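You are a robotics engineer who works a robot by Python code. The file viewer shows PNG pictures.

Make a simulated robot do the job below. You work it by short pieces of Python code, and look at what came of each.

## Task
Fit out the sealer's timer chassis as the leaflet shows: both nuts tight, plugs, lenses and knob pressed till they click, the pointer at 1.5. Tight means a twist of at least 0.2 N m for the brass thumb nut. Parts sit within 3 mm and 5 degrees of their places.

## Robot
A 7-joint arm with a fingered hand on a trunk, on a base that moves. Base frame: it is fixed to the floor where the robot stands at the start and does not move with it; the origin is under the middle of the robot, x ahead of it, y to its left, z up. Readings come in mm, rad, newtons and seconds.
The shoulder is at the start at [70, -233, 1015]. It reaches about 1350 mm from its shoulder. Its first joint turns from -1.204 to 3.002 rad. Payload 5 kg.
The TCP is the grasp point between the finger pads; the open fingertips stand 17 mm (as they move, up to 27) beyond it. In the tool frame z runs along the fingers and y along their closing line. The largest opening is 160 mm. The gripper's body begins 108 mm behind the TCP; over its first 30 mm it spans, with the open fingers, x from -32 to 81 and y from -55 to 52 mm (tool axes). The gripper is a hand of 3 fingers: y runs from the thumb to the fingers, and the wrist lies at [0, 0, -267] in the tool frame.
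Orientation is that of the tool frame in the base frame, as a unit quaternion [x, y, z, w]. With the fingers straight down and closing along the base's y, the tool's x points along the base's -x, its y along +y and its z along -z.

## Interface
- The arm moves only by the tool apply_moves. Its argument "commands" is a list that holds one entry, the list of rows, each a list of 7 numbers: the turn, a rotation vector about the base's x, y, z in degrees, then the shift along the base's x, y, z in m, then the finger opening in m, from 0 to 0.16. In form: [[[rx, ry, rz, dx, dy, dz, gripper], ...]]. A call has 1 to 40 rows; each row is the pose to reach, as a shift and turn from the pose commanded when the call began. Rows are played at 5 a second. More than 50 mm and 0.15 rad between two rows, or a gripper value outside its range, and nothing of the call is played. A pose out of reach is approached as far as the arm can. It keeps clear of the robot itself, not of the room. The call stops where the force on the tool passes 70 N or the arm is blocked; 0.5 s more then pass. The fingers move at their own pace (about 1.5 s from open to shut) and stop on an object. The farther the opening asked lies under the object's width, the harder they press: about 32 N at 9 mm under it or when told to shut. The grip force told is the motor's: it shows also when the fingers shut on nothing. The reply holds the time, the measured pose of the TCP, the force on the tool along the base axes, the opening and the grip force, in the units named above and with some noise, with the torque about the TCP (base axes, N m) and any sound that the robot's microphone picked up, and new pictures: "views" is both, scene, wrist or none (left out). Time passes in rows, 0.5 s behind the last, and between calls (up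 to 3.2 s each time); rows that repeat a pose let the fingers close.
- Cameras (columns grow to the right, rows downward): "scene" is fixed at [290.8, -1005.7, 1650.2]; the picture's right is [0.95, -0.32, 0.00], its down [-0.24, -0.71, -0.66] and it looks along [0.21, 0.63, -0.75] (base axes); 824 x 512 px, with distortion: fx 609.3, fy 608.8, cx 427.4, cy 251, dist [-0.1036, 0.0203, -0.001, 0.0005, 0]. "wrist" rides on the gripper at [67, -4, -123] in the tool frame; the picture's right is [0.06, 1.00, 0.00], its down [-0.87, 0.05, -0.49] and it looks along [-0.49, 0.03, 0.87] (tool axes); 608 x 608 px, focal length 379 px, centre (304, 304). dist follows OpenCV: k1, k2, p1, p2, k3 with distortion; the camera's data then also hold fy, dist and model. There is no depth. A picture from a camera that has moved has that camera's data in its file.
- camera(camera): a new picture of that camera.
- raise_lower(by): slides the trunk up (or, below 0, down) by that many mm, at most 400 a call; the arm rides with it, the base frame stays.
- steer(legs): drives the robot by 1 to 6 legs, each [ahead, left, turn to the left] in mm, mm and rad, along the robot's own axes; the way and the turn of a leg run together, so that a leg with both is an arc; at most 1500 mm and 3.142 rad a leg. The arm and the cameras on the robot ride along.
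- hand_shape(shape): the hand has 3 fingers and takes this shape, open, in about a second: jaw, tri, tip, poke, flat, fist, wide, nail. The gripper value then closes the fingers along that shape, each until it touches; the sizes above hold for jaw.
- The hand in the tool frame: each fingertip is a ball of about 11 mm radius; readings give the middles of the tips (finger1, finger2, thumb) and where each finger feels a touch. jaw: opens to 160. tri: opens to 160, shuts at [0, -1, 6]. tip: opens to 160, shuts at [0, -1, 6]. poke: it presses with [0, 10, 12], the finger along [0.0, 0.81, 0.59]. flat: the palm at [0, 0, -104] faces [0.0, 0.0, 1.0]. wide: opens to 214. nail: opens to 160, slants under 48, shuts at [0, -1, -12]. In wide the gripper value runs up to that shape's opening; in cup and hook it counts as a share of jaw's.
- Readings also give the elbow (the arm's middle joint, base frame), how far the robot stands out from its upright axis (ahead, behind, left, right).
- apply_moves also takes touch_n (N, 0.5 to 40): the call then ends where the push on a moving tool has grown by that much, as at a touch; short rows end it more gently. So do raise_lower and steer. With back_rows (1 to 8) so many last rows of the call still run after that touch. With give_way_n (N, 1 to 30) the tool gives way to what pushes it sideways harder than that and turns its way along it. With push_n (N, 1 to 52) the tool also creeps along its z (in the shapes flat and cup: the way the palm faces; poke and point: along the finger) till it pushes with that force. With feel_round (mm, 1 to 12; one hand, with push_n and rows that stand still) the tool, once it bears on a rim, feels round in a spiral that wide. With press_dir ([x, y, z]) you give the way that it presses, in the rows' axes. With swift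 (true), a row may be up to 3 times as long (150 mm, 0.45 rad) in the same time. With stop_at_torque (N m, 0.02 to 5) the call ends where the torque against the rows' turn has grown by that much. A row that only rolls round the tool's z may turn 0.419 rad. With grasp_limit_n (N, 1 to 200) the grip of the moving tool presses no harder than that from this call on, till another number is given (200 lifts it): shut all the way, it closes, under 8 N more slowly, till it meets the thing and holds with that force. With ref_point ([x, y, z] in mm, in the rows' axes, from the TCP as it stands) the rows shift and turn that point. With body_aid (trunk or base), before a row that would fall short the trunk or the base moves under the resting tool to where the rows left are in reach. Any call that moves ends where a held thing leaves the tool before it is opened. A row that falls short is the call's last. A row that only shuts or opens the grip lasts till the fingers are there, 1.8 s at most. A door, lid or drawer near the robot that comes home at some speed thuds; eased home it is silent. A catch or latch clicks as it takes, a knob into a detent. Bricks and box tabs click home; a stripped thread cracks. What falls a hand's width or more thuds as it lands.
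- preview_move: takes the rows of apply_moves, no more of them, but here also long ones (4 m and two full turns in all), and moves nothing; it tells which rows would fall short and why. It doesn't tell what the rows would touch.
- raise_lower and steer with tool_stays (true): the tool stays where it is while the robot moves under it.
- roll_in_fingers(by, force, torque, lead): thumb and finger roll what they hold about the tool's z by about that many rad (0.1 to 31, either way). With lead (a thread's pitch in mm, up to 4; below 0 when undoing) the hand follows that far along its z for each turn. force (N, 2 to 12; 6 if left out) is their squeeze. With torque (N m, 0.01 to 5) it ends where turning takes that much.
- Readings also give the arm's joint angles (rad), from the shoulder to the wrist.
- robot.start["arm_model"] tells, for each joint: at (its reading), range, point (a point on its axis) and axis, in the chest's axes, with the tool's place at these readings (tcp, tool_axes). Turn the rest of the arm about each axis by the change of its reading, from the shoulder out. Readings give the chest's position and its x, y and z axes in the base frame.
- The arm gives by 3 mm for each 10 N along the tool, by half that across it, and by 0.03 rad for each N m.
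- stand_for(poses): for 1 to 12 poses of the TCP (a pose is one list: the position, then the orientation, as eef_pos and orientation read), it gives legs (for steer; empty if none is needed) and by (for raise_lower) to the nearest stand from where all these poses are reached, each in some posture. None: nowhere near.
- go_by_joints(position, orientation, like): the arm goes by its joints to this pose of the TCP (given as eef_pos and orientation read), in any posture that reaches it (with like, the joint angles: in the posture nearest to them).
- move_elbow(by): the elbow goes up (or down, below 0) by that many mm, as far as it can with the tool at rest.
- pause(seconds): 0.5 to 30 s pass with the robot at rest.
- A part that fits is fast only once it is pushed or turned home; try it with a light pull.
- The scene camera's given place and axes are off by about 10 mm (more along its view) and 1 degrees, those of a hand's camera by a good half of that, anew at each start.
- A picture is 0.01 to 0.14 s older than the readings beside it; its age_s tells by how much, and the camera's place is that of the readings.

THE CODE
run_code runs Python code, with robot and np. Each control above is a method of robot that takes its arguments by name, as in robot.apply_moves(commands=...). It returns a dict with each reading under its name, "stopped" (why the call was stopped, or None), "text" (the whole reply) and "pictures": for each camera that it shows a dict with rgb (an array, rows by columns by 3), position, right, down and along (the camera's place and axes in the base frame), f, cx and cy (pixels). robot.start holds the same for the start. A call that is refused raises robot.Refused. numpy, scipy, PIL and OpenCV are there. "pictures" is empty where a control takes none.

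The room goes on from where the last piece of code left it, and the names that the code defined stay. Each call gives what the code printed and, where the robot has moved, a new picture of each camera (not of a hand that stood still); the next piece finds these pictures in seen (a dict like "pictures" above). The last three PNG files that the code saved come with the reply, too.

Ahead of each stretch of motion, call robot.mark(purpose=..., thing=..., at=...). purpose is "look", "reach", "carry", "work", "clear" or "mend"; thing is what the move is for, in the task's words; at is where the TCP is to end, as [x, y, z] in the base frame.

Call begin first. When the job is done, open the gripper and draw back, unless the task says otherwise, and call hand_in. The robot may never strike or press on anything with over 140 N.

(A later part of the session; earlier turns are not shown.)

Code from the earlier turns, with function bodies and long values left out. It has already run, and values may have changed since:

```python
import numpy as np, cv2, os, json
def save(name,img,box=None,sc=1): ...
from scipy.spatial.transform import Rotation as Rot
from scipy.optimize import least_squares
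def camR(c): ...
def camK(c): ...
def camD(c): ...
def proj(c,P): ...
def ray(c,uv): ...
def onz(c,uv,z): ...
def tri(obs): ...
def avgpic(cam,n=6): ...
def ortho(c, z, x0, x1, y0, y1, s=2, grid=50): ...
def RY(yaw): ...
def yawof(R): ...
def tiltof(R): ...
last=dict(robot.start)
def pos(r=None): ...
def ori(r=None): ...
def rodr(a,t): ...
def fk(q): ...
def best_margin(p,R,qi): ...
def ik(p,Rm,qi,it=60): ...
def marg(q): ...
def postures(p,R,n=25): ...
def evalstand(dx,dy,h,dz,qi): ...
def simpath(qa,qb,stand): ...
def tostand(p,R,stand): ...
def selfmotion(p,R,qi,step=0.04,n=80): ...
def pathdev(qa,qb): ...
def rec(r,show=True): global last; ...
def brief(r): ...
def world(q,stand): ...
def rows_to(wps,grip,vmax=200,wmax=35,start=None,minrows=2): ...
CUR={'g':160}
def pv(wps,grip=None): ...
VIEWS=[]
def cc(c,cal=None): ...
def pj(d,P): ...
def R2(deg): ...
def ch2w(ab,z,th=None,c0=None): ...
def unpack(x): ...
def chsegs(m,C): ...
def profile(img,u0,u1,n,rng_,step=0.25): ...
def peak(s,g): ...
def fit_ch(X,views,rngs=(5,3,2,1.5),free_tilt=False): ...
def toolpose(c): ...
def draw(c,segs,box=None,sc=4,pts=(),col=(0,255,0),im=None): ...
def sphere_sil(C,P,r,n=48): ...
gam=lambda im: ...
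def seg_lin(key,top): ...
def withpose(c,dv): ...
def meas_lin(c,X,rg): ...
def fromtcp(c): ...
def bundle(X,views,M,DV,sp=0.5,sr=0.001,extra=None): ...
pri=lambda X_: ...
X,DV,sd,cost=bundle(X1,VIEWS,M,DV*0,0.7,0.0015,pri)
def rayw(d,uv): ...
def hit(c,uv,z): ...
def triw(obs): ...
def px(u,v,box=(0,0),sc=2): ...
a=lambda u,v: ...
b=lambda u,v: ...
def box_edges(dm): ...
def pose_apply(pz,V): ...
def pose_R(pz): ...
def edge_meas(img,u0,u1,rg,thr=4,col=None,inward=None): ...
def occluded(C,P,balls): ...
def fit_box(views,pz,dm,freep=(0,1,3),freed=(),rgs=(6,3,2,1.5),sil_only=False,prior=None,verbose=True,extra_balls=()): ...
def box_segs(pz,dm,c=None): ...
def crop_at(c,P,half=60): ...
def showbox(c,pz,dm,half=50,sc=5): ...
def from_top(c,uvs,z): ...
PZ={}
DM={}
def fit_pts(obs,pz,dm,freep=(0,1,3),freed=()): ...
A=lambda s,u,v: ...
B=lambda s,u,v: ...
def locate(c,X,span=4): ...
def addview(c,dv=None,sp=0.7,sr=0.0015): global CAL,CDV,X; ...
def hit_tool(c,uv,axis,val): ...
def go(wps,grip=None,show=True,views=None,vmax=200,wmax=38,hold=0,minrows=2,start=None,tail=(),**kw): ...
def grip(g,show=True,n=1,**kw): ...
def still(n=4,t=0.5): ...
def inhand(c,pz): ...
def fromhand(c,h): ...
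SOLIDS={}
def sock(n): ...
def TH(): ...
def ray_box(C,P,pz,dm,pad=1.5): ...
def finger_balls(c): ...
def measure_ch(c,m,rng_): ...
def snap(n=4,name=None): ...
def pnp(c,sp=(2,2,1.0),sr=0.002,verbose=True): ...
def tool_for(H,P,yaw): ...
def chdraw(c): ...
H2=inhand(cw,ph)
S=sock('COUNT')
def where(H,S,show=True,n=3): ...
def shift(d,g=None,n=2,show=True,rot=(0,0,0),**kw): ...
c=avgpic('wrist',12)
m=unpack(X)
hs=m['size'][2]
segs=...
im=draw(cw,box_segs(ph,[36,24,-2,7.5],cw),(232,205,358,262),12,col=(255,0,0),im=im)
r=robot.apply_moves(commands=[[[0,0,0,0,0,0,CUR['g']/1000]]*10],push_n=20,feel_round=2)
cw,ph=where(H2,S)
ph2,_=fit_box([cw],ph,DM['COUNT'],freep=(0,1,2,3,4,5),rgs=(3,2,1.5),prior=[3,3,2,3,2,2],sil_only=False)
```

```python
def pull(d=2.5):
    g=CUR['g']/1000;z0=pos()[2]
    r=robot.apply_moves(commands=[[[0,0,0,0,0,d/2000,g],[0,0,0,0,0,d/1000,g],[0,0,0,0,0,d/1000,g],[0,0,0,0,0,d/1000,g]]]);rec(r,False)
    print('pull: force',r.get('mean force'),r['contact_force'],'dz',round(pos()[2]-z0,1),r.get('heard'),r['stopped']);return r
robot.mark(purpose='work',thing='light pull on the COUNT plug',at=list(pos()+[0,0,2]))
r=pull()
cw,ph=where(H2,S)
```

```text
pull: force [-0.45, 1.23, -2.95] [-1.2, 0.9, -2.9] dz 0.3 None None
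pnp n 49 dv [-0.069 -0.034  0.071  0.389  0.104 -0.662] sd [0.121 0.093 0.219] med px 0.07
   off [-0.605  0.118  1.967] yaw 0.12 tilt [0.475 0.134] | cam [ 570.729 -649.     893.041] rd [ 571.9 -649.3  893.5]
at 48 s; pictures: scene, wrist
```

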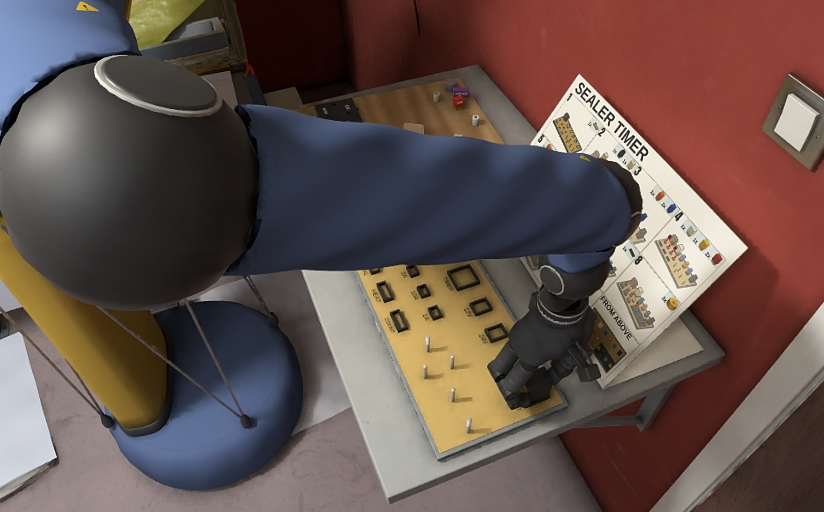

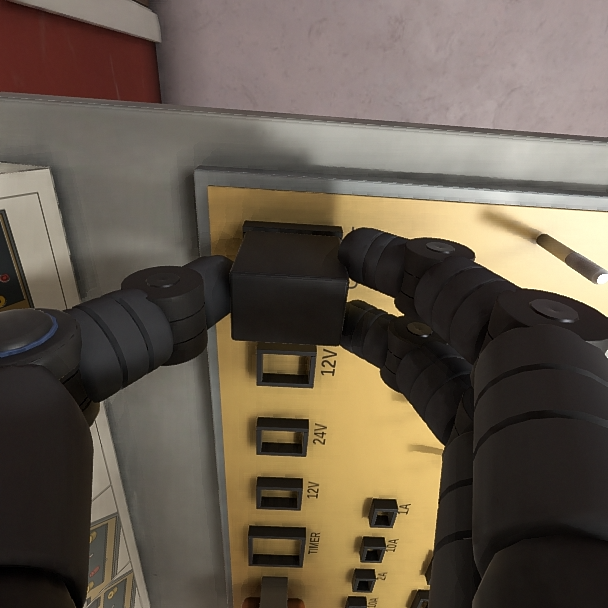

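```python
ZT=848.3
for k in DM: DM[k]=DM[k]+[0,0,1.7,1.7]
for k in PZ: PZ[k][2]=ZT
DM['TIMER'][:2]=39.5;DM['V'][:2]=[27.5,21.5]
SOLIDS['COUNT']=(np.r_[sock('COUNT'),TH(),0,0],DM['COUNT']);HELD=None
def go(wps,grip=None,show=True,views=None,vmax=200,wmax=38,hold=0,minrows=2,start=None,tail=(),head=(),**kw):
    if head: CUR['g']=head[-1]
    if grip is None: grip=CUR['g']
    rows=rows_to(wps,grip,vmax,wmax,minrows=minrows,start=start);rows+= [rows[-1]]*hold
    rows=[[0.,0.,0.,0.,0.,0.,g/1000] for g in head]+rows
    for g in tail: rows.append(rows[-1][:6]+[g/1000])
    assert len(rows)<=40,len(rows)
    if views: kw['views']=views
    r=robot.apply_moves(commands=[rows],**kw);CUR['g']=rows[-1][6]*1000
    return rec(r,show)
def lerpyaw(a,b,s): return RY(a+(b-a)*s)
def curyaw():
    y=yawof(ori());return y if y>-100 else y+360
def leave(thing,g,up=32):
    "open, then rise straight"
    robot.mark(purpose='clear',thing=thing,at=[float(v) for v in pos()+[0,0,up]])
    return grip(g,show=False)
def travel(dst,yaw,g,up=32,down=22,zc=960,start=None,y0=None,**kw):
    "rise, fly over, and sink onto dst from straight above"
    p0=pos() if start is None else start[0];y0=curyaw() if y0 is None else y0;dst=np.array(dst,float)
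    R_=ori() if start is None else start[1];Re=RY(yaw) if np.ndim(yaw)==0 and not isinstance(yaw,Rot) else yaw
    ye=yaw if not isinstance(yaw,Rot) else kw.pop('ye')
    v=dst-p0;v[2]=0;L=np.linalg.norm(v);u=v/L;e=min(55,L/3)
    a=p0+[0,0,up];b=p0+u*e;b[2]=max(zc,a[2]+4);d=dst+[0,0,down];c_=dst-u*e;c_[2]=max(zc,d[2]+4)
    g0=CUR['g']
    return go([(a,R_),(b,lerpyaw(y0,ye,e/L)),(c_,lerpyaw(y0,ye,1-e/L)),(d,Re),(dst,Re)],[g0,g0,g,g,g],start=start,**kw)
leave('black COUNT plug',60)
p=PZ['TIMER']
robot.mark(purpose='reach',thing='beige TIMER plug',at=[p[0],p[1],898])
r=travel((p[0],p[1],948),p[3]+90,62,zc=965,down=14,vmax=220)
c=still()
p2,_=fit_box([c],p,DM['TIMER'],rgs=(6,3,2,1.5))
save('a.png',gam(draw(c,box_segs(p2,DM['TIMER'],c),None,2)))
```

```text
clock: 52.8 | eef_pos: [579.4, -62.3, 946.4] | contact_force: [0.9, -0.3, -0.1] | torque: [0.02, 0.02, 0.03] | grip_width: 61.2 | grip_force: 0.1 | shape: tip | fingertips: [[14.5, 41.6, 6.1], [-14.7, 40.9, 5.9], [0.1, -42.1, 4.6]] | joint angles: [1.504, 0.412, -1.939, 1.911, -1.218, -0.192, -1.22] | joints allow a turn about the tool's z of: [4.189, -1.92] | stops so far: 1 | yaw 151.15 tilt [0. 0.]
pose [576.023 -59.169 848.3    63.011   0.      0.   ] dims [39.5   39.5    9.2   64.157] n 31 med 0.14 sd [0.067 0.071 0.268]
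at 53 s; pictures: scene, wrist, a.png
```

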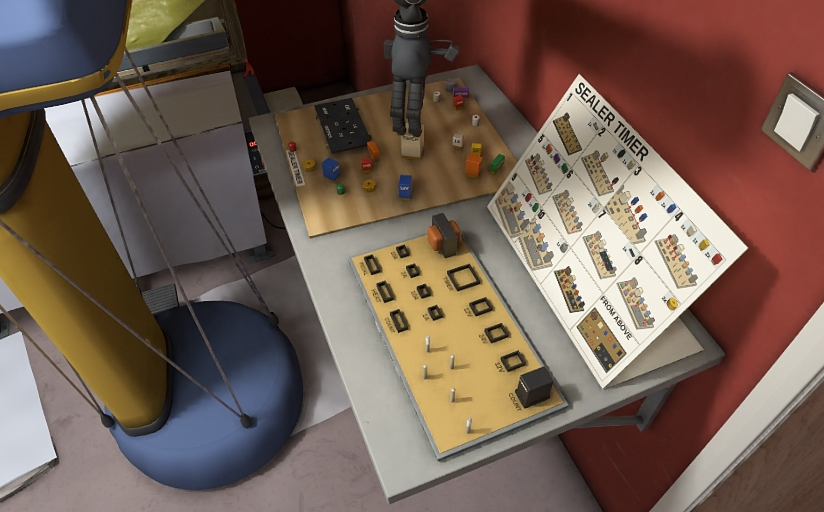

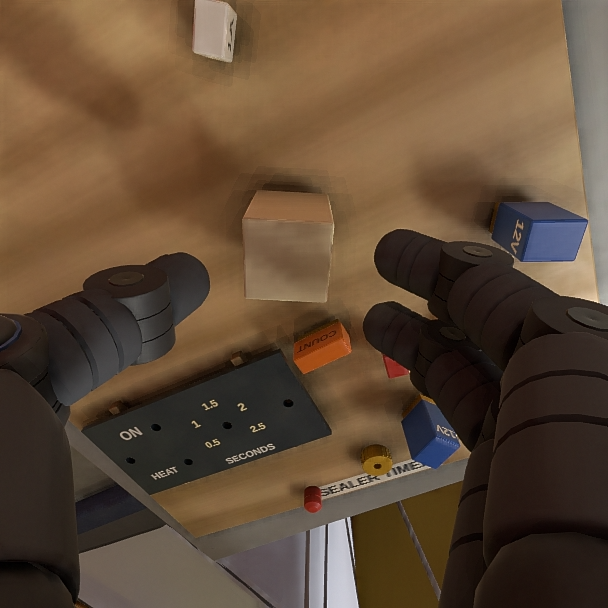

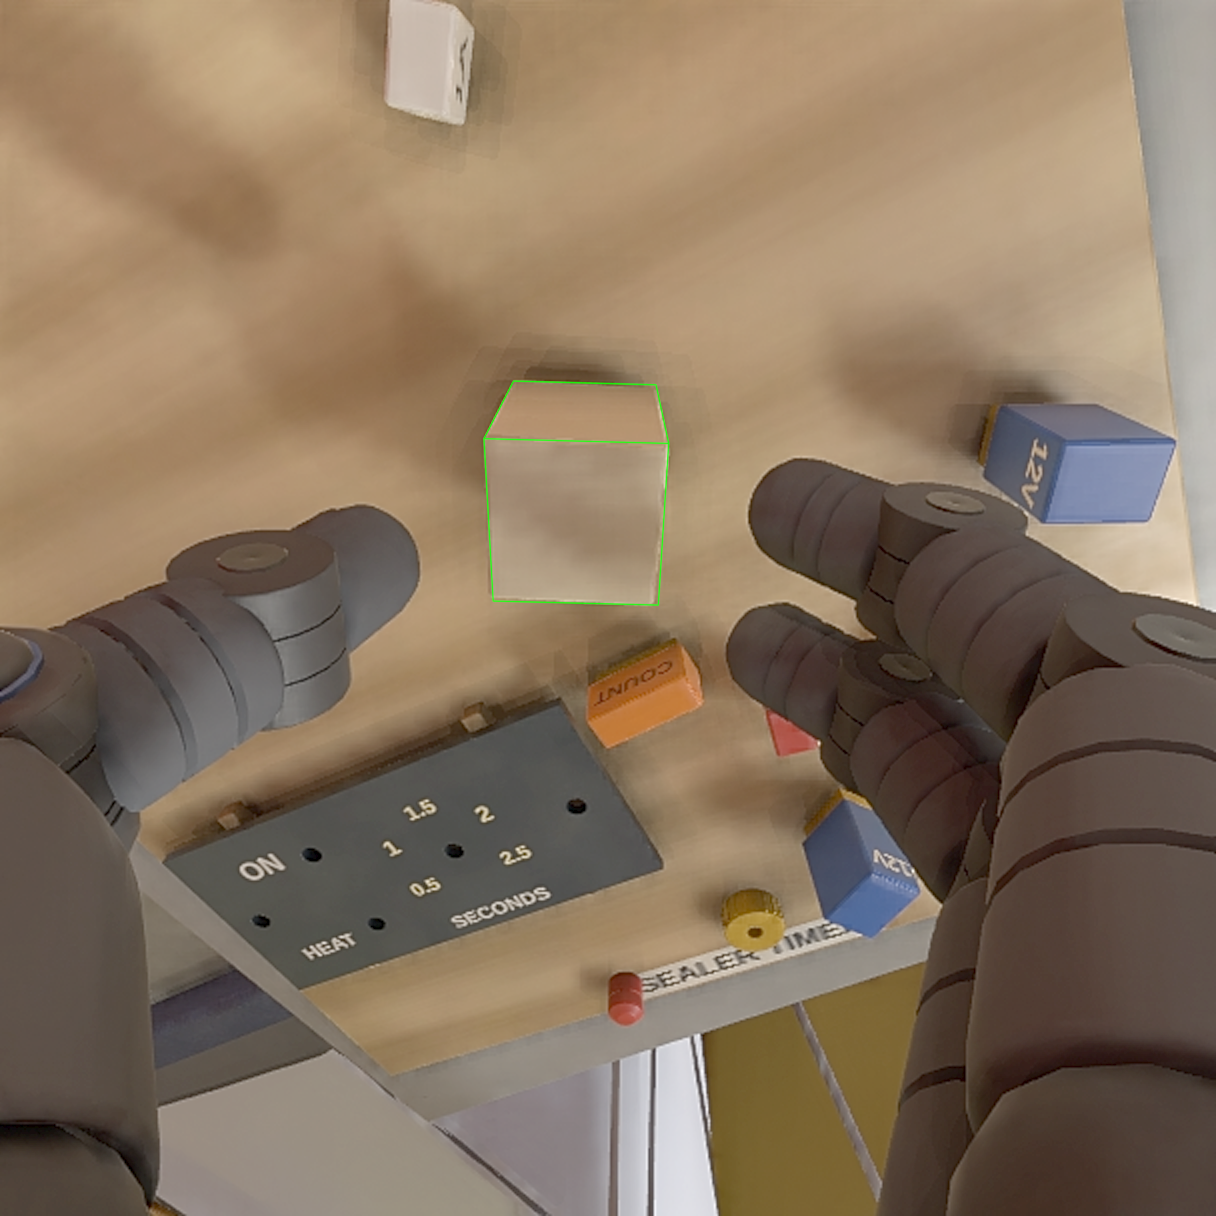

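```python
def grasp(c,p,dm,zg,close,yawoff=90,sc=5,half=90,fit=True):
    Rg=RY(p[3]+yawoff);st=toolpose(c);mid=(st[0][2]+zg)/2
    go([((p[0],p[1],max(mid,st[0][2]-15)),Rg),((p[0],p[1],zg),Rg)],start=st,vmax=90,hold=1,show=False)
    c1=snap();p1,_=fit_box([c1],p,dm,rgs=(5,3,2,1.5));h1=inhand(c1,p1);print('before',h1[0],'yaw diff',round((yawof(toolpose(c1)[1])-yawoff-p1[3]+180)%360-180,2))
    assert np.abs(h1[0][:2]).max()<3.5
    grip(close,n=2)
    c2=snap();p2,_=fit_box([c2],p1,dm,freep=(0,1,2,3,4,5),rgs=(5,3,2,1.5),prior=[3,3,.5,3,1,1]);h2=inhand(c2,p2);print('after',h2[0])
    save('a.png',np.hstack([showbox(c1,p1,dm,half,4),showbox(c2,p2,dm,half,4)]))
    return c2,h2
c,H=grasp(c,p2,DM['TIMER'],898,28)
```

```text
pose [577.509 -58.549 848.3    60.974   0.      0.   ] dims [39.5   39.5    9.2   64.157] n 28 med 0.15 sd [0.059 0.046 0.224]
before [ 1.818  0.409 50.079] yaw diff 1.93
clock: 56.0 | eef_pos: [575.9, -56.4, 898.3] | contact_force: [0.8, 0.6, -0.9] | mean force: [-0.08, 0.14, 0.25] | torque: [-0.02, -0.01, 0.01] | grip_width: 37.5 | grip_force: 31.8 | shape: tip | fingertips: [[15.1, 28.6, 6.3], [-14.9, 27.4, 5.7], [0.2, -27.1, 3.7]] | touch: [[15.1, 21.1, 6.3], [-14.9, 20.5, 4.7], [-0.4, -18.9, 4.0]] | joint angles: [1.45, 0.391, -1.981, 1.857, -1.162, -0.239, -1.286] | joints allow a turn about the tool's z of: [4.363, -1.92] | stops so far: 1 | yaw 152.82 tilt [0.25  0.058]
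pose [577.146 -57.956 847.215  61.663   0.843  -1.394] dims [39.5   39.5    9.2   64.157] n 35 med 0.1 sd [0.097 0.141 0.169 0.212 0.14  0.159]
after [ 1.191 -0.014 50.869]
at 56 s; pictures: scene, wrist, a.png
```

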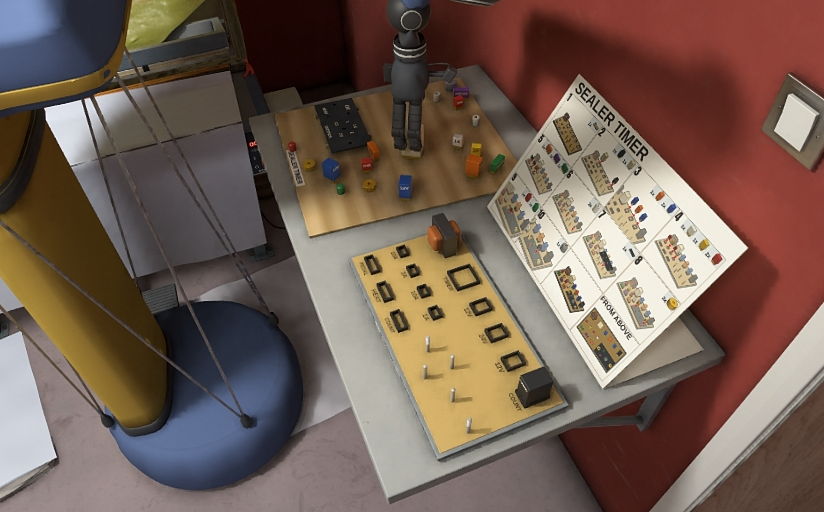

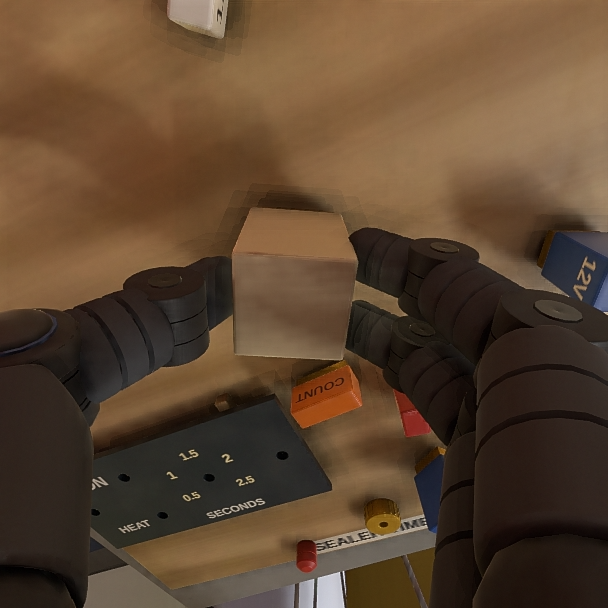

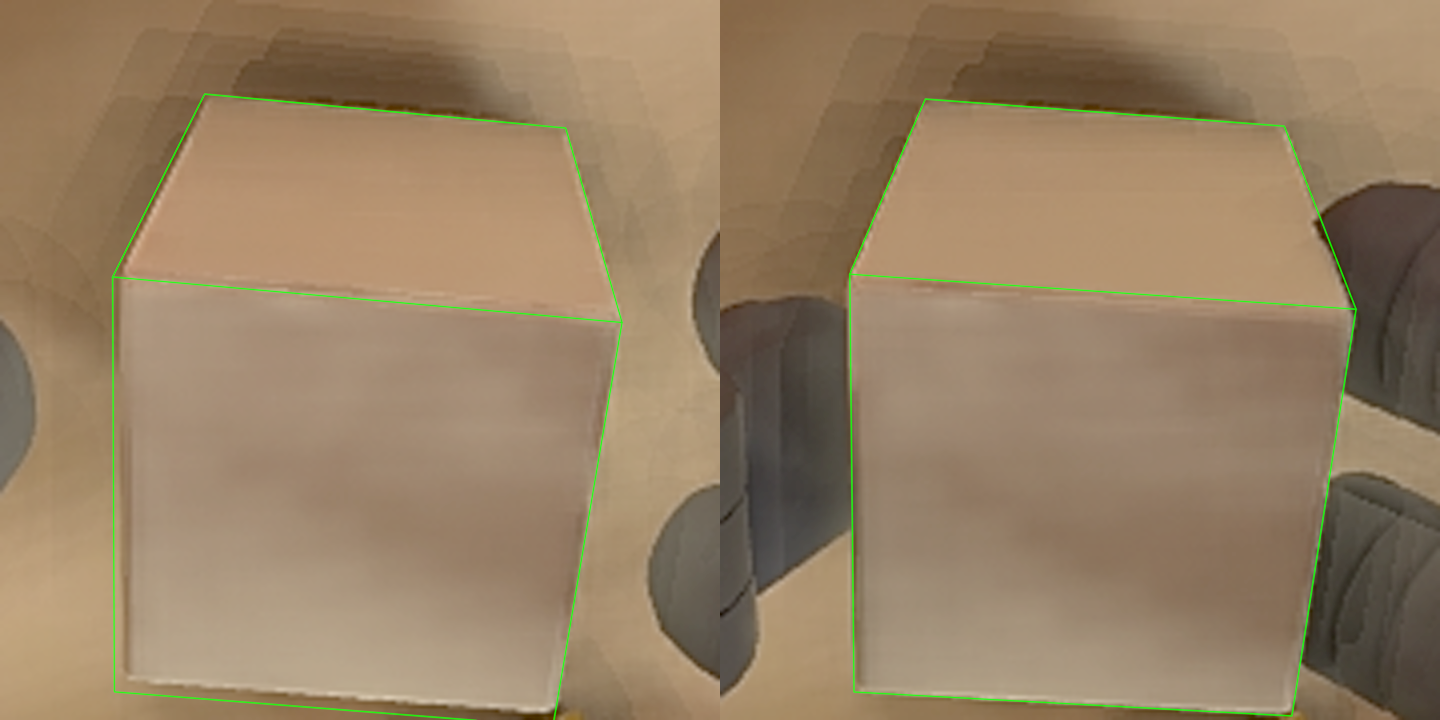

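```python
ch,c1,c2=VIEWS[-3:]
pa,da=fit_box([c1],[577.3,-58.3,ZT,62,0,0],[39.5,39.5,9.2,62.5],freed=(3,),rgs=(4,3,2,1.5),sil_only=True)
pa,da=fit_box([c1],pa,da,freed=(0,1,3),rgs=(2,1.5),sil_only=True)
pb_,db=fit_box([ch],[576,-59.2,ZT,62,0,0],da,rgs=(4,3,2,1.5),sil_only=True)
pc,dc=fit_box([c2],pa,da,rgs=(4,3,2,1.5),sil_only=True)
pd,dd=fit_box([c2],pc,da,freep=(0,1,2,3,4,5),rgs=(2,1.5),prior=[3,3,.5,3,.7,.7],sil_only=True)
print(inhand(c1,pa)[0],inhand(c2,pc)[0],inhand(c2,pd)[0])
save('a.png',np.hstack([showbox(c1,pa,da,100,4),showbox(c2,pd,da,100,4)]))
```

```text
pose [577.316 -58.745 848.3    61.212   0.      0.   ] dims [39.5   39.5    9.2   62.191] n 33 med 0.22 sd [0.064 0.051 0.186 0.111]
pose [577.828 -59.048 848.3    61.178   0.      0.   ] dims [39.005 38.469  9.2   63.664] n 33 med 0.07 sd [0.13  0.08  0.165 0.095 0.253 0.353]
pose [576.212 -59.143 848.3    61.475   0.      0.   ] dims [39.005 38.469  9.2   63.664] n 30 med 0.36 sd [0.087 0.078 0.322]
pose [577.167 -59.624 848.3    62.798   0.      0.   ] dims [39.005 38.469  9.2   63.664] n 26 med 0.52 sd [0.071 0.062 0.251]
pose [578.209 -58.565 849.367  61.76    0.317  -1.34 ] dims [39.005 38.469  9.2   63.664] n 30 med 0.06 sd [0.095 0.126 0.161 0.206 0.17  0.148]
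[ 2.33   0.708 50.08 ] [ 1.972  1.458 49.782] [ 2.42   0.038 48.719]
at 56 s; pictures: a.png
```

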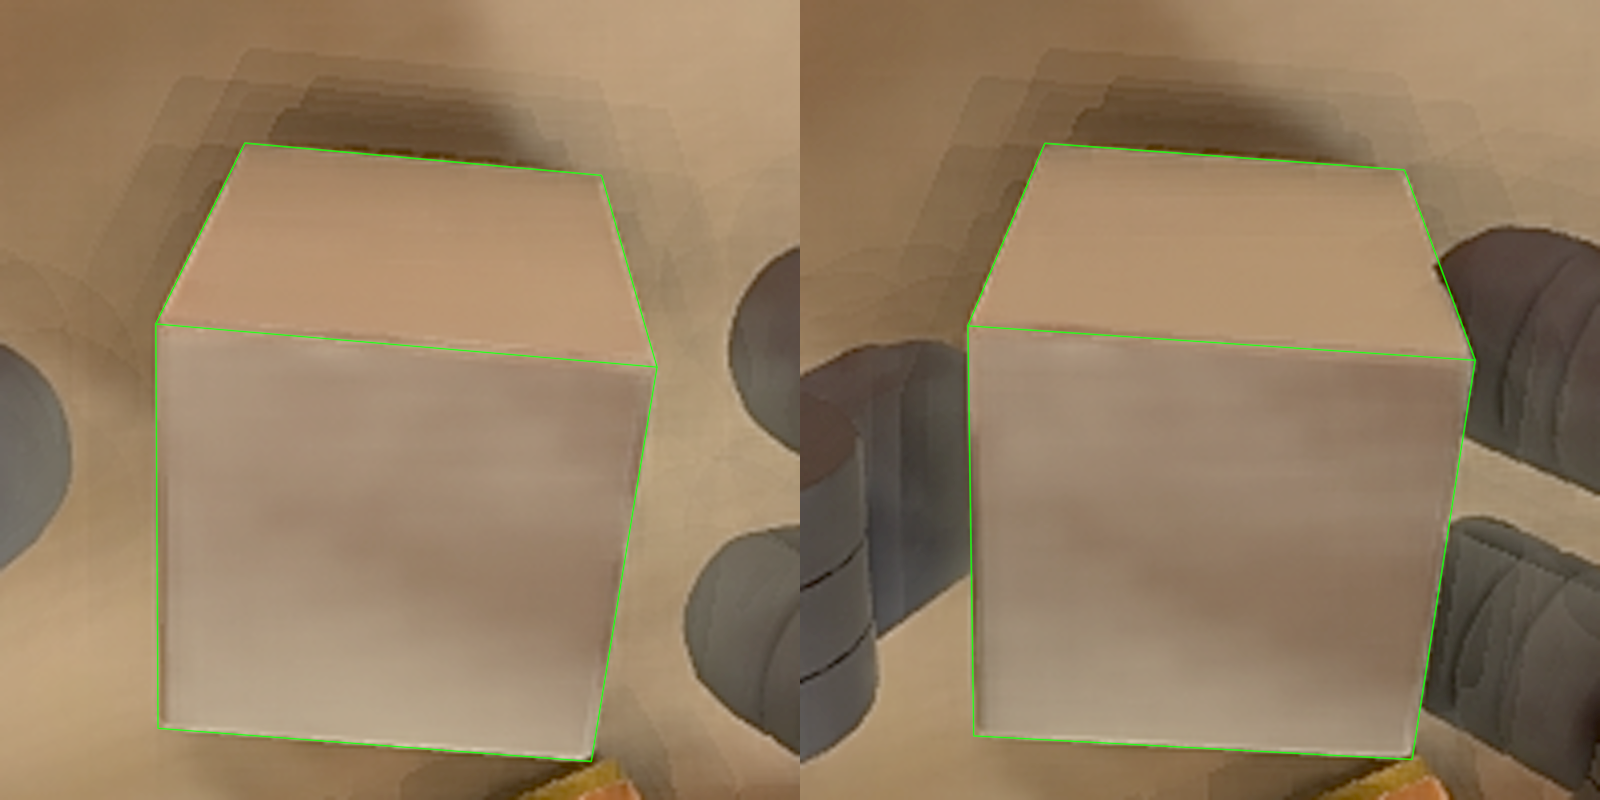

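```python
def inner(dm): return [dm[0]-2*dm[4],dm[1]-2*dm[4],dm[2]+dm[4],dm[3]-dm[4]]
def redges(pz,dm,C,internal=True):
    "silhouette (and inner) lines of a rounded box: (i,j,offset direction,sil)"
    V,E=box_edges(inner(dm));Vw=pose_apply(pz,V);R=pose_R(pz).as_matrix();out=[]
    for i,j,ns in E:
        mid=(Vw[i]+Vw[j])/2;vv=C-mid;vv/=np.linalg.norm(vv);n0,n1=R@ns[0],R@ns[1];dots=[n0@vv,n1@vv]
        if max(dots)<0.0: continue
        sil=min(dots)<0.0
        if sil:
            o=np.cross(Vw[j]-Vw[i],vv);o/=np.linalg.norm(o);o*=np.sign(o@(n0+n1))
        elif internal and min(dots)>0.1: o=(n0+n1)/np.sqrt(2)
        else: continue
        out.append((i,j,o,sil))
    return Vw,out
def fit_box(views,pz,dm,freep=(0,1,3),freed=(),rgs=(6,3,2,1.5),prior=None,verbose=True,wint=0.12,p00=None,solids=()):
    pz=np.array(pz,float);dm=np.array(dm,float);freep=list(freep);freed=list(freed);p00=pz.copy() if p00 is None else p00;d00=dm.copy()
    imgs=[(255*(c['rgb']/255.)**0.7).astype(np.float32) for c in views];ds=[cc(c) for c in views];balls=[[(q,r-1.0) for q,r in finger_balls(c)] for c in views]
    for rg in rgs:
        MS=[]
        for vi,(d,img) in enumerate(zip(ds,imgs)):
            Vw,E=redges(pz,dm,d['position'])
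            for i,j,o,sil in E:
                L=np.linalg.norm(np.diff(pj(d,Vw[[i,j]]),axis=0));k=int(np.clip(L/7,1,7));ss=np.linspace(0.04,0.96,k+1)
                for s0,s1 in zip(ss[:-1],ss[1:]):
                    A=Vw[i]+(Vw[j]-Vw[i])*s0+o*dm[4];B=Vw[i]+(Vw[j]-Vw[i])*s1+o*dm[4]
                    if occluded(d['position'],(A+B)/2,balls[vi]) or any(ray_box(d['position'],(A+B)/2,*bx) for bx in solids): continue
                    u=pj(d,np.array([A,B]));mm=edge_meas(img,u[0],u[1],rg)
                    if mm: MS.append((vi,i,j,(s0+s1)/2,mm[0],mm[1],(1 if sil else wint)*min(1,mm[2]/12),o))
        vi=np.array([a[0] for a in MS]);I=[a[1] for a in MS];J=[a[2] for a in MS];S=np.array([a[3] for a in MS])[:,None];U=np.array([a[4] for a in MS]);N=np.array([a[5] for a in MS]);Wt=np.array([a[6] for a in MS]);O=np.array([a[7] for a in MS])
        def un(x):
            p=pz.copy();q=dm.copy();p[freep]=x[:len(freep)];q[freed]=x[len(freep):];return p,q
        def res(x):
            p,q=un(x);Vw=pose_apply(p,box_edges(inner(q))[0]);P=Vw[I]*(1-S)+Vw[J]*S+O*q[4];u=np.zeros((len(P),2))
            for k,d in enumerate(ds): u[vi==k]=pj(d,P[vi==k])
            e=((u-U)*N).sum(1)*Wt;f=max(0.35,rg/4);e=np.sign(e)*f*np.sqrt(np.log1p((e/f)**2))
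            return np.r_[e,(p-p00)*(0.3/np.array(prior) if prior is not None else 0.003),(q-d00)*0.02]
        s=least_squares(res,np.r_[pz[freep],dm[freed]]);pz,dm=un(s.x)
    sd=np.sqrt(np.diag(np.linalg.pinv(s.jac.T@s.jac)))*0.3
    if verbose: print('pose',pz.round(2),'dims',dm.round(2) if freed else '','n',len(MS),'med',np.median(np.abs(s.fun[:len(MS)])).round(2),'sd',sd.round(2))
    return pz,dm
_box_segs=box_segs
def box_segs(pz,dm,c=None):
    if len(dm)==4: return _box_segs(pz,dm,c)
    Vw,E=redges(pz,dm,cc(c)['position']);return [(Vw[i]+o*dm[4],Vw[j]+o*dm[4]) for i,j,o,s in E]
pa,da=fit_box([c1],pa,[40,40,9.2,63.5,1.5],freep=(0,1,2,3),freed=(3,4),rgs=(3,2,1.5))
pa2,da2=fit_box([c1],pa*[1,1,0,1,1,1]+[0,0,ZT,0,0,0],[40,40,9.2,63.5,1.5],freed=(2,3,4),rgs=(3,2,1.5))
pb_,db=fit_box([ch],pb_,da2,freep=(0,1,2,3),rgs=(3,2,1.5))
pd,dd=fit_box([c2],pa2,da2,freep=(0,1,2,3,4,5),rgs=(4,2,1.5),prior=[3,3,1,3,1,1])
print(inhand(c1,pa2)[0],inhand(c2,pd)[0])
# same for COUNT, standing and seated
cC=VIEWS[6];print(cC['tp'])
pq,dq=fit_box([cC],[467,-184.5,ZT,75.9,0,0],[40,28,9.2,49.3,1.5],freed=(2,3,4),rgs=(3,2,1.5))
cS,_=pnp(VIEWS[-4]);fit_box([cS],np.r_[sock('COUNT'),TH(),0,0],dq,freep=(0,1,2,3),rgs=(3,2,1.5));print(sock('COUNT'))
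```

```text
pose [576.71 -58.42 845.69  61.17   0.     0.  ] dims [40.   40.    9.2  64.07  0.75] n 44 med 0.07 sd [0.17 0.1  0.54 0.12 0.28 0.28]
pose [576.71 -58.43 848.3   61.17   0.     0.  ] dims [40.   40.    6.59 61.46  0.76] n 44 med 0.07 sd [0.17 0.1  0.12 0.54 0.41 0.28]
pose [575.64 -58.41 849.32  61.23   0.     0.  ] dims  n 34 med 0.11 sd [0.08 0.06 0.22 0.2 ]
pose [577.02 -58.03 849.4   61.83   0.41  -1.31] dims  n 42 med 0.08 sd [0.08 0.1  0.13 0.13 0.15 0.11]
[ 1.05   0.664 50.077] [ 1.113  0.101 48.68 ]
[ 465.9 -185.2  889. ]
pose [ 466.86 -184.01  848.3    75.78    0.      0.  ] dims [40.   28.    7.04 50.29  2.49] n 42 med 0.07 sd [0.15 0.05 0.17 0.36 0.38 0.29]
pnp n 49 dv [-0.069 -0.034  0.071  0.389  0.104 -0.662] sd [0.121 0.093 0.219] med px 0.07
pose [ 571.2  -648.85  853.01    3.67    0.      0.  ] dims  n 37 med 0.14 sd [0.04 0.09 0.16 0.23]
[ 571.296 -648.884  852.719]
at 56 s; pictures: none, as the robot has not moved
```

```python
ZT=847.5
DM['TIMER']=np.array([40,40,7.5,62.4,1.0]);DM['COUNT']=np.array([40,28,7.5,50.5,2.0]);DM['V']=np.array([28,22,7.5,44.5,1.3])
for k in PZ: PZ[k][2]=ZT
SOLIDS['COUNT']=(np.r_[sock('COUNT'),TH(),0,0],DM['COUNT'])
pd,_=fit_box([c2],pd-[0,0,.9,0,0,0],DM['TIMER'],freep=(0,1,2,3,4,5),rgs=(2,1.5),prior=[3,3,1,3,1,1])
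H=inhand(c2,pd);HELD=(H,DM['TIMER'][:4])
def ray_box(C,P,pz,dm,pad=1.5):
    R=pose_R(pz).inv();o=R.apply(C-pz[:3]);e=R.apply(P-pz[:3]);v=e-o
    lo=np.array([-dm[0]/2-pad,-dm[1]/2-pad,dm[2]-pad]);hi=np.array([dm[0]/2+pad,dm[1]/2+pad,dm[3]+pad])
    v=np.where(np.abs(v)<1e-9,1e-9,v);t0=(lo-o)/v;t1=(hi-o)/v
    return max(np.minimum(t0,t1).max(),0)<min(np.maximum(t0,t1).min(),1)
def carry(c,H,sn,thing,zc=975,up=35,down=30,hz=14,flip=0,bias=(0,0,0),vmax=210):
    S=sock(sn) if isinstance(sn,str) else sn;tp,tR=tool_for(H,S+[0,0,hz],TH()+flip)
    robot.mark(purpose='carry',thing=thing,at=[float(v) for v in tp-[0,0,hz]])
    ye=yawof(tR)
    return travel(tp+bias,tR,CUR['g'],up=up,down=down,zc=zc,start=toolpose(c),ye=ye,vmax=vmax,show=False)
def aim(H,dm,sn,flip=0,pause=0.5,half=90):
    S=sock(sn);c=still(4,pause) if pause else snap();cw,dv=pnp(c)
    ph,_=fit_box([cw],fromhand(cw,H),dm,freep=(0,1,2,3,4,5),rgs=(3,2,1.5),prior=[1,1,.3,1,.4,.4])
    H2=inhand(cw,ph);print('   hold',H2[0],'was',H[0],'\n   off',ph[:3]-S,'yaw',round((ph[3]-TH()-flip+180)%360-180,2),'tilt',ph[4:],'| by old hold',fromhand(cw,H)[:3]-S)
    bx=crop_at(cw,ph[:3]+[0,0,dm[3]/3],half)
    save('a.png',gam(draw(cw,chdraw(cw)+box_segs(ph,dm,cw),bx,5)))
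    return cw,H2,ph
r=carry(c2,H,'TIMER','beige TIMER plug',zc=982,down=46);print(brief(r))
cw,H2,ph=aim(H,DM['TIMER'],'TIMER',half=120)
```

```text
pose [577.15 -58.06 848.82  61.82   0.41  -1.33] dims  n 42 med 0.06 sd [0.08 0.1  0.13 0.13 0.15 0.11]
clock: 59.2 | eef_pos: [555.7, -407.9, 917.0] | contact_force: [0.2, -0.2, -1.3] | torque: [0.03, -0.01, 0.03] | grip_width: 37.4 | grip_force: 31.9 | shape: tip | fingertips: [[15.1, 28.6, 6.3], [-14.9, 27.4, 5.7], [0.2, -27.1, 3.7]] | touch: [[16.0, 21.1, 4.8], [-15.1, 21.5, 5.0], [0.2, -19.2, 4.3]] | joint angles: [1.496, 0.983, -1.988, 1.918, -1.154, -0.194, -0.817] | joints allow a turn about the tool's z of: [3.84, -2.269] | stops so far: 1 | yaw 95.27 tilt [-1.357 -0.468]
pnp n 17 dv [ 0.013  0.027  0.052 -1.325 -0.092 -0.895] sd [0.144 0.108 0.199] med px 0.11
pose [ 554.35 -409.88  866.37    4.34   -0.11    0.14] dims  n 42 med 0.09 sd [0.1  0.07 0.13 0.17 0.14 0.11]
   hold [ 1.504 -0.121 49.211] was [ 1.246  0.069 49.269] 
   off [ 0.145 -0.976 13.647] yaw 0.22 tilt [-0.106  0.14 ] | by old hold [-0.07  -0.738 13.592]
at 60 s; pictures: scene, wrist, a.png
```

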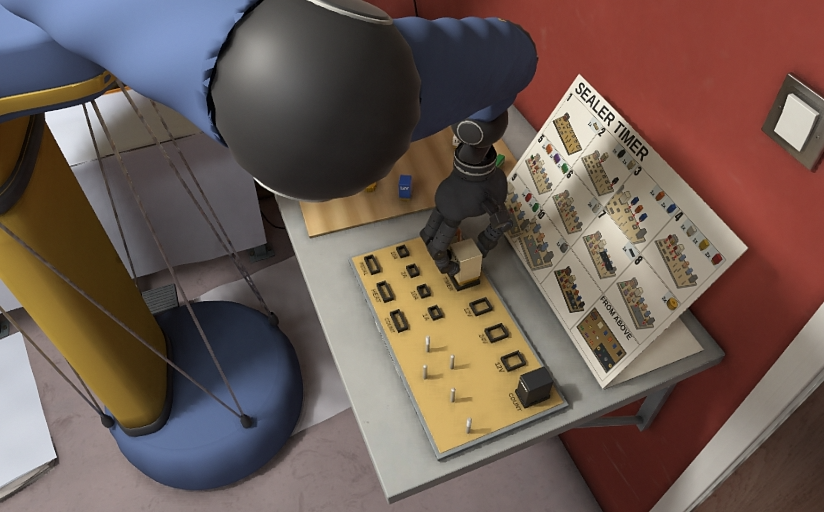

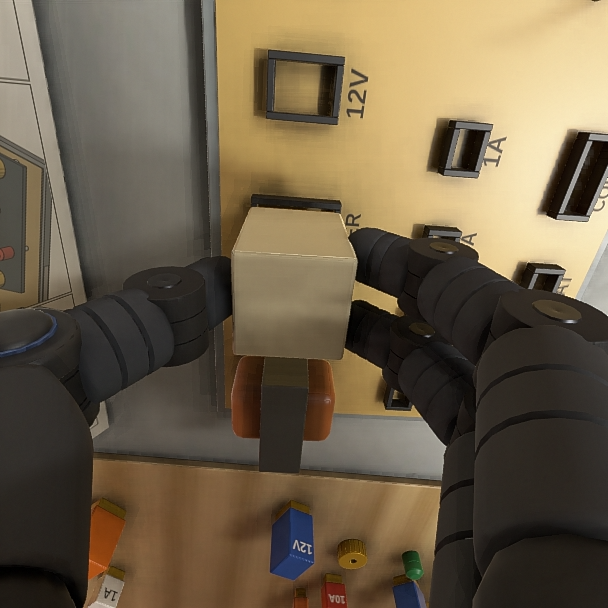

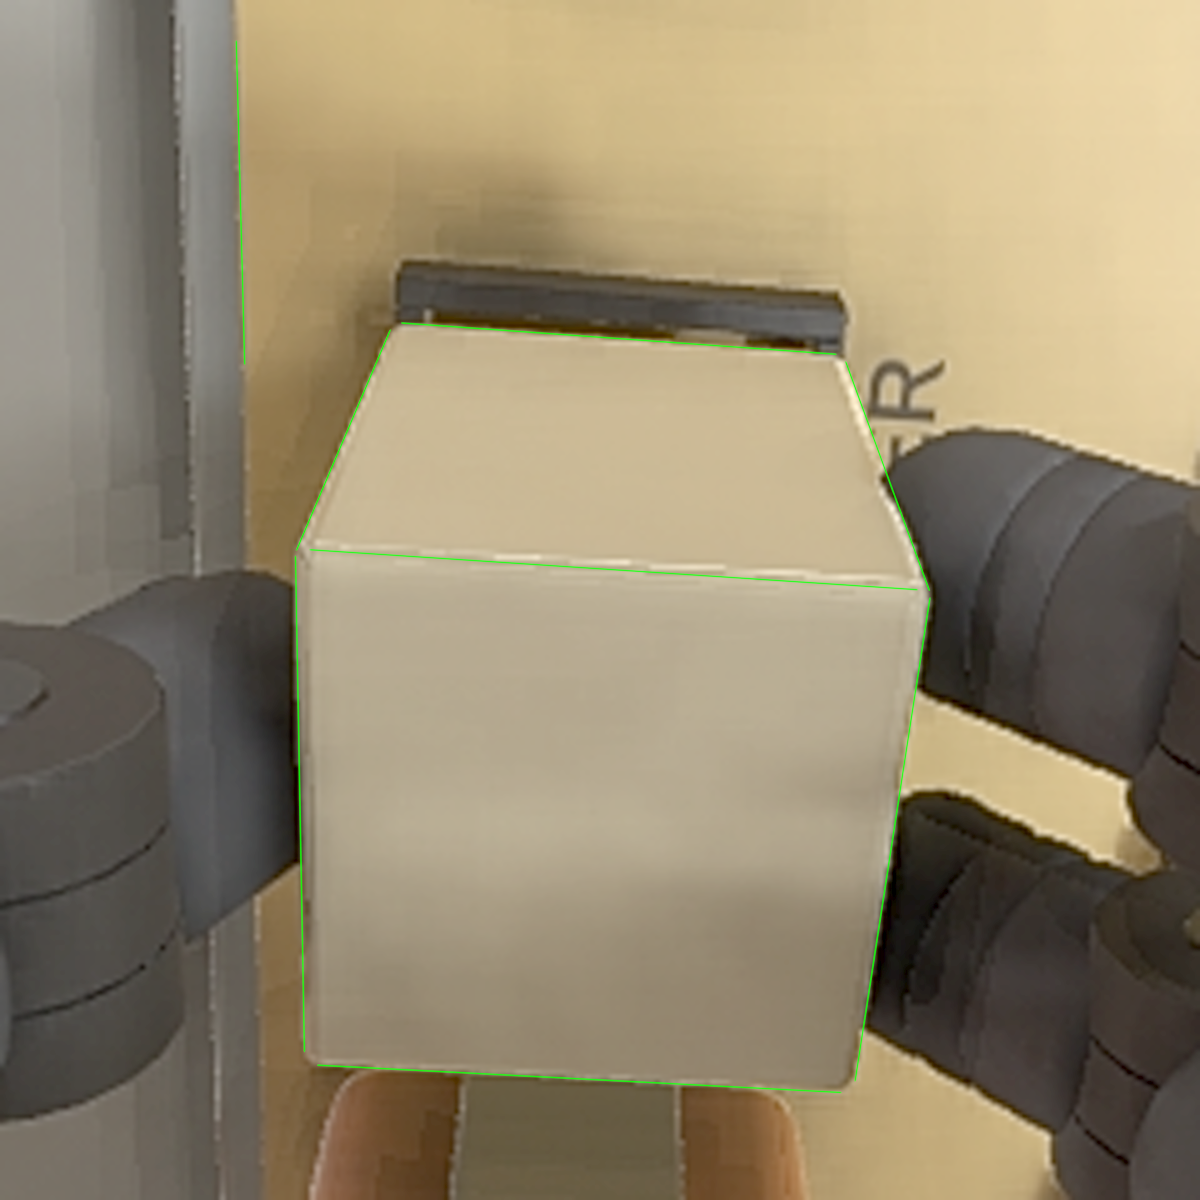

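```python
def lower(ph,S,H,flip=0,gain=0.8,depth=-3,touch=5,dyaw=True):
    off=ph[:3]-S;g=CUR['g']/1000;dz=depth-off[2];n=max(4,int(round(-dz/2.5)));rows=[]
    dy=-((ph[3]-TH()-flip+180)%360-180) if dyaw else 0
    if abs(dy)<0.35: dy=0
    for i in range(n):
        s=min(1,(i+1)/1.5);rows.append([0,0,dy*s,-off[0]*gain*s/1000,-off[1]*gain*s/1000,dz*((i+0.5)/(n-0.5))/1000,g])
    r=robot.apply_moves(commands=[[[float(a) for a in rw] for rw in rows]],touch_n=touch);rec(r,False)
    print('lower:',r['contact_force'],r.get('heard'),r['stopped'])
    return where(H,S)
cw,ph=lower(ph,sock('TIMER'),H2)
```

```text
lower: [-1.4, 0.8, -0.9] None stopped in row 6: the force on the tool changed by as much as was asked; the commanded pose now lies on the row's line, as far along as the tool got
pnp n 17 dv [-0.01  -0.001  0.021  0.922 -0.912 -0.371] sd [0.125 0.094 0.183] med px 0.08
   off [ 0.163 -0.507  6.211] yaw 0.24 tilt [-0.039  0.34 ] | cam [ 554.448 -406.587  908.489] rd [ 557.  -406.7  909. ]
at 61 s; pictures: scene, wrist
```

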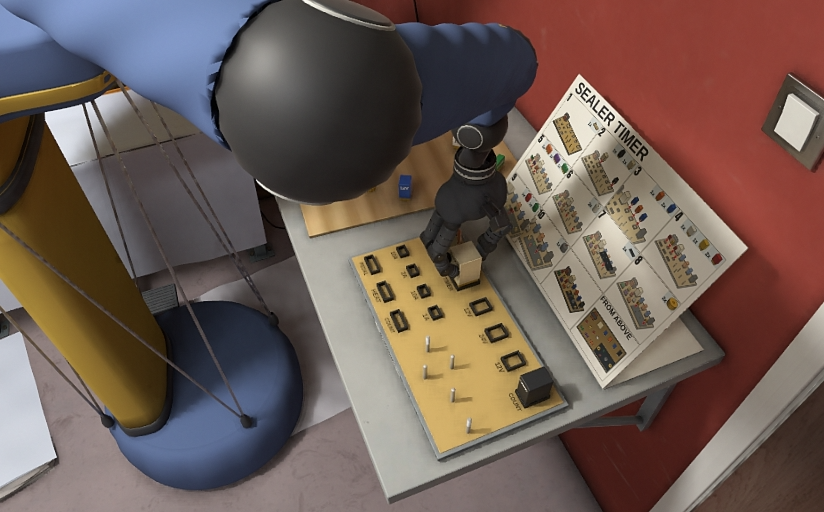

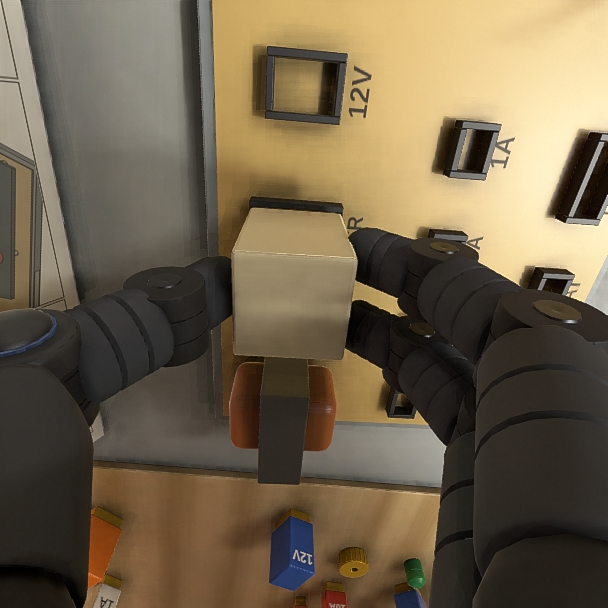

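```python
def press(thing,ph,S,H,f=20,extra=7):
    d=ph[2]-S[2]
    robot.mark(purpose='work',thing='press the %s till it clicks'%thing,at=[float(v) for v in pos()-[0,0,d]])
    r=shift([0,0,-(d+extra)],n=max(4,int((d+extra)/2.2)),touch_n=f,show=False)
    print('press:',r['contact_force'],r.get('heard'),r['stopped'],r['grip_width'])
    return (r,)+where(H,S)
r,cw,ph=press('TIMER plug',ph,sock('TIMER'),H2)
ph2,_=fit_box([cw],ph,DM['TIMER'],freep=(0,1,2,3,4,5),rgs=(4,2,1.5),prior=[2,2,2,2,1,1]);print(ph2[:3]-sock('TIMER'))
```

```text
press: [-0.2, -0.4, 17.3] snap None 37.4
pnp n 16 dv [ 0.012  0.039  0.058 -0.857 -0.673 -0.026] sd [0.12  0.085 0.182] med px 0.1
   off [-0.021 -0.208  0.291] yaw 0.21 tilt [-0.125  0.135] | cam [ 555.862 -406.47   902.225] rd [ 555.3 -407.   901.9]
pose [ 554.14 -408.91  853.6     4.41    0.17    0.1 ] dims  n 43 med 0.06 sd [0.1  0.07 0.14 0.17 0.15 0.11]
[-0.069 -0.01   0.88 ]
at 63 s; pictures: scene, wrist
```

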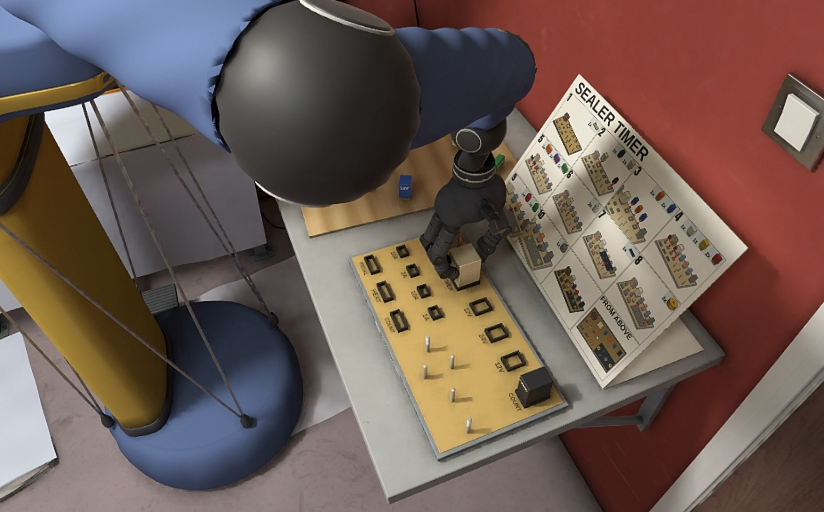

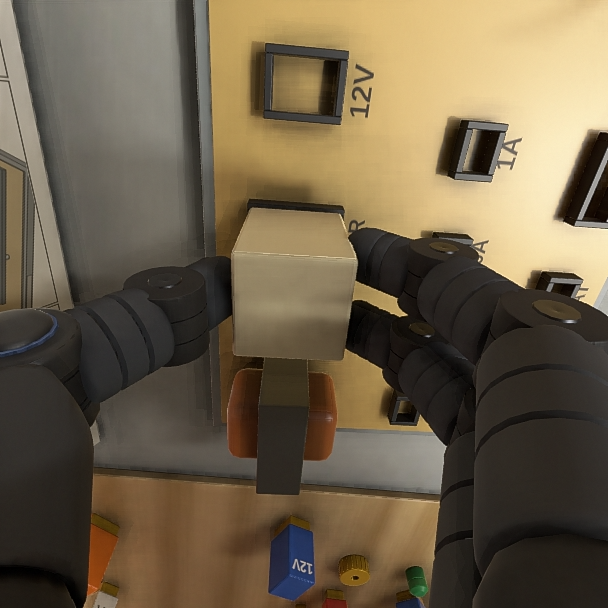

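```python
def check(thing,f=3.5):
    robot.mark(purpose='work',thing='light pull on the '+thing,at=[float(v) for v in pos()+[0,0,1]])
    fz=last.get('mean force',last['contact_force'])[2] if last['stopped'] is None else last['contact_force'][2]
    d=(max(fz,0)+f)/2.45;g=CUR['g']/1000
    rows=[[0,0,0,0,0,d*s/1000,g] for s in((.5,1,1,1) if d<5 else (.4,.8,1,1,1))]
    r=robot.apply_moves(commands=[[[float(a) for a in rw] for rw in rows]]);rec(r,False)
    print('pull: force',r.get('mean force'),r['contact_force'],r.get('heard'),r['stopped']);return r.get('mean force',r['contact_force'])[2]<-1.5
def seat(sn,dm): 
    global HELD
    SOLIDS[sn]=(np.r_[sock(sn),TH(),0,0],dm);HELD=None
def reach(thing,p,dm,zh,g,yawoff=90,zc=965,up=35,half=None,rgs=(8,4,2,1.5),down=14,**kw):
    robot.mark(purpose='reach',thing=thing,at=[float(p[0]),float(p[1]),float(ZT+dm[3]-8)])
    r=travel((p[0],p[1],zh),p[3]+yawoff,g,zc=zc,up=up,down=down,vmax=220,show=False,**kw)
    if r['stopped']: print(r['text'])
    c=still();print(last['joint angles'],last['grip_width'])
    p2,_=fit_box([c],p,dm,rgs=rgs)
    save('a.png',gam(draw(c,box_segs(p2,dm,c),(104,60,504,420),3)))
    return c,p2
assert check('TIMER plug')
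seat('TIMER',DM['TIMER']);leave('beige TIMER plug',60)
c,p=reach('blue 12V plug',np.array([523,-178,ZT,65.5,0,0]),DM['V'],928,50,zc=955,up=38)
```

```text
pull: force [1.31, 2.08, -0.11] [1.5, 2.5, 0.0] None None
Traceback (most recent call last):
  File "code51", line 20, in <module>
    assert check('TIMER plug')
           ~~~~~^^^^^^^^^^^^^^
AssertionError
at 64 s; pictures: scene, wrist
```

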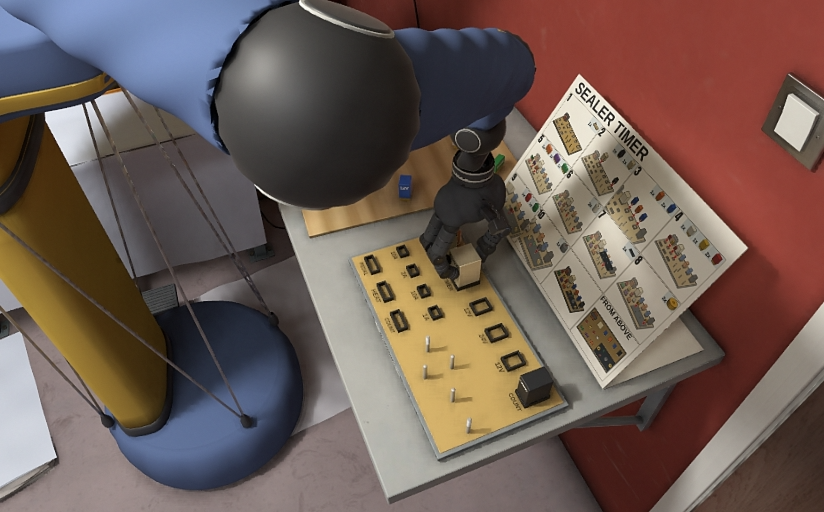

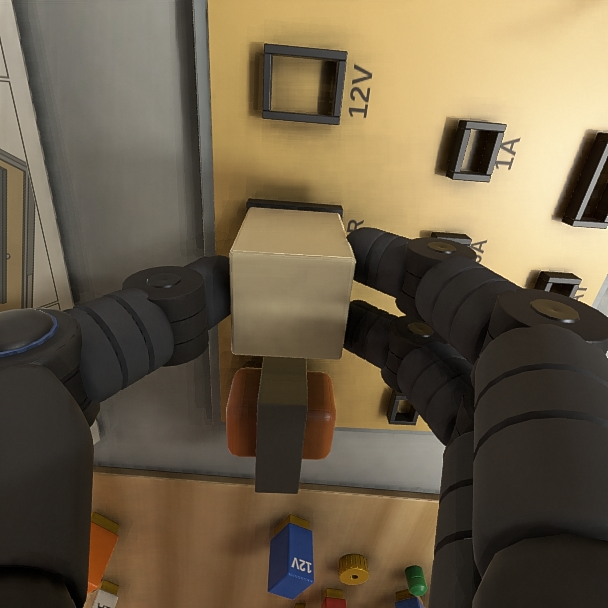

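```python
r=pull(2.0)
assert r['mean force'][2]<-1.5
seat('TIMER',DM['TIMER']);leave('beige TIMER plug',60)
c,p=reach('blue 12V plug',np.array([523,-178,ZT,65.5,0,0]),DM['V'],928,50,zc=955,up=38)
```

```text
pull: force [2.5, 0.27, -6.13] [3.4, 0.6, -6.7] dz 0.4 None None
[1.499, 0.637, -1.991, 2.072, -1.19, -0.278, -1.377] 50.2
pose [ 523.49 -178.02  847.5    65.75    0.      0.  ] dims  n 36 med 0.26 sd [0.06 0.07 0.43]
at 70 s; pictures: scene, wrist, a.png
```

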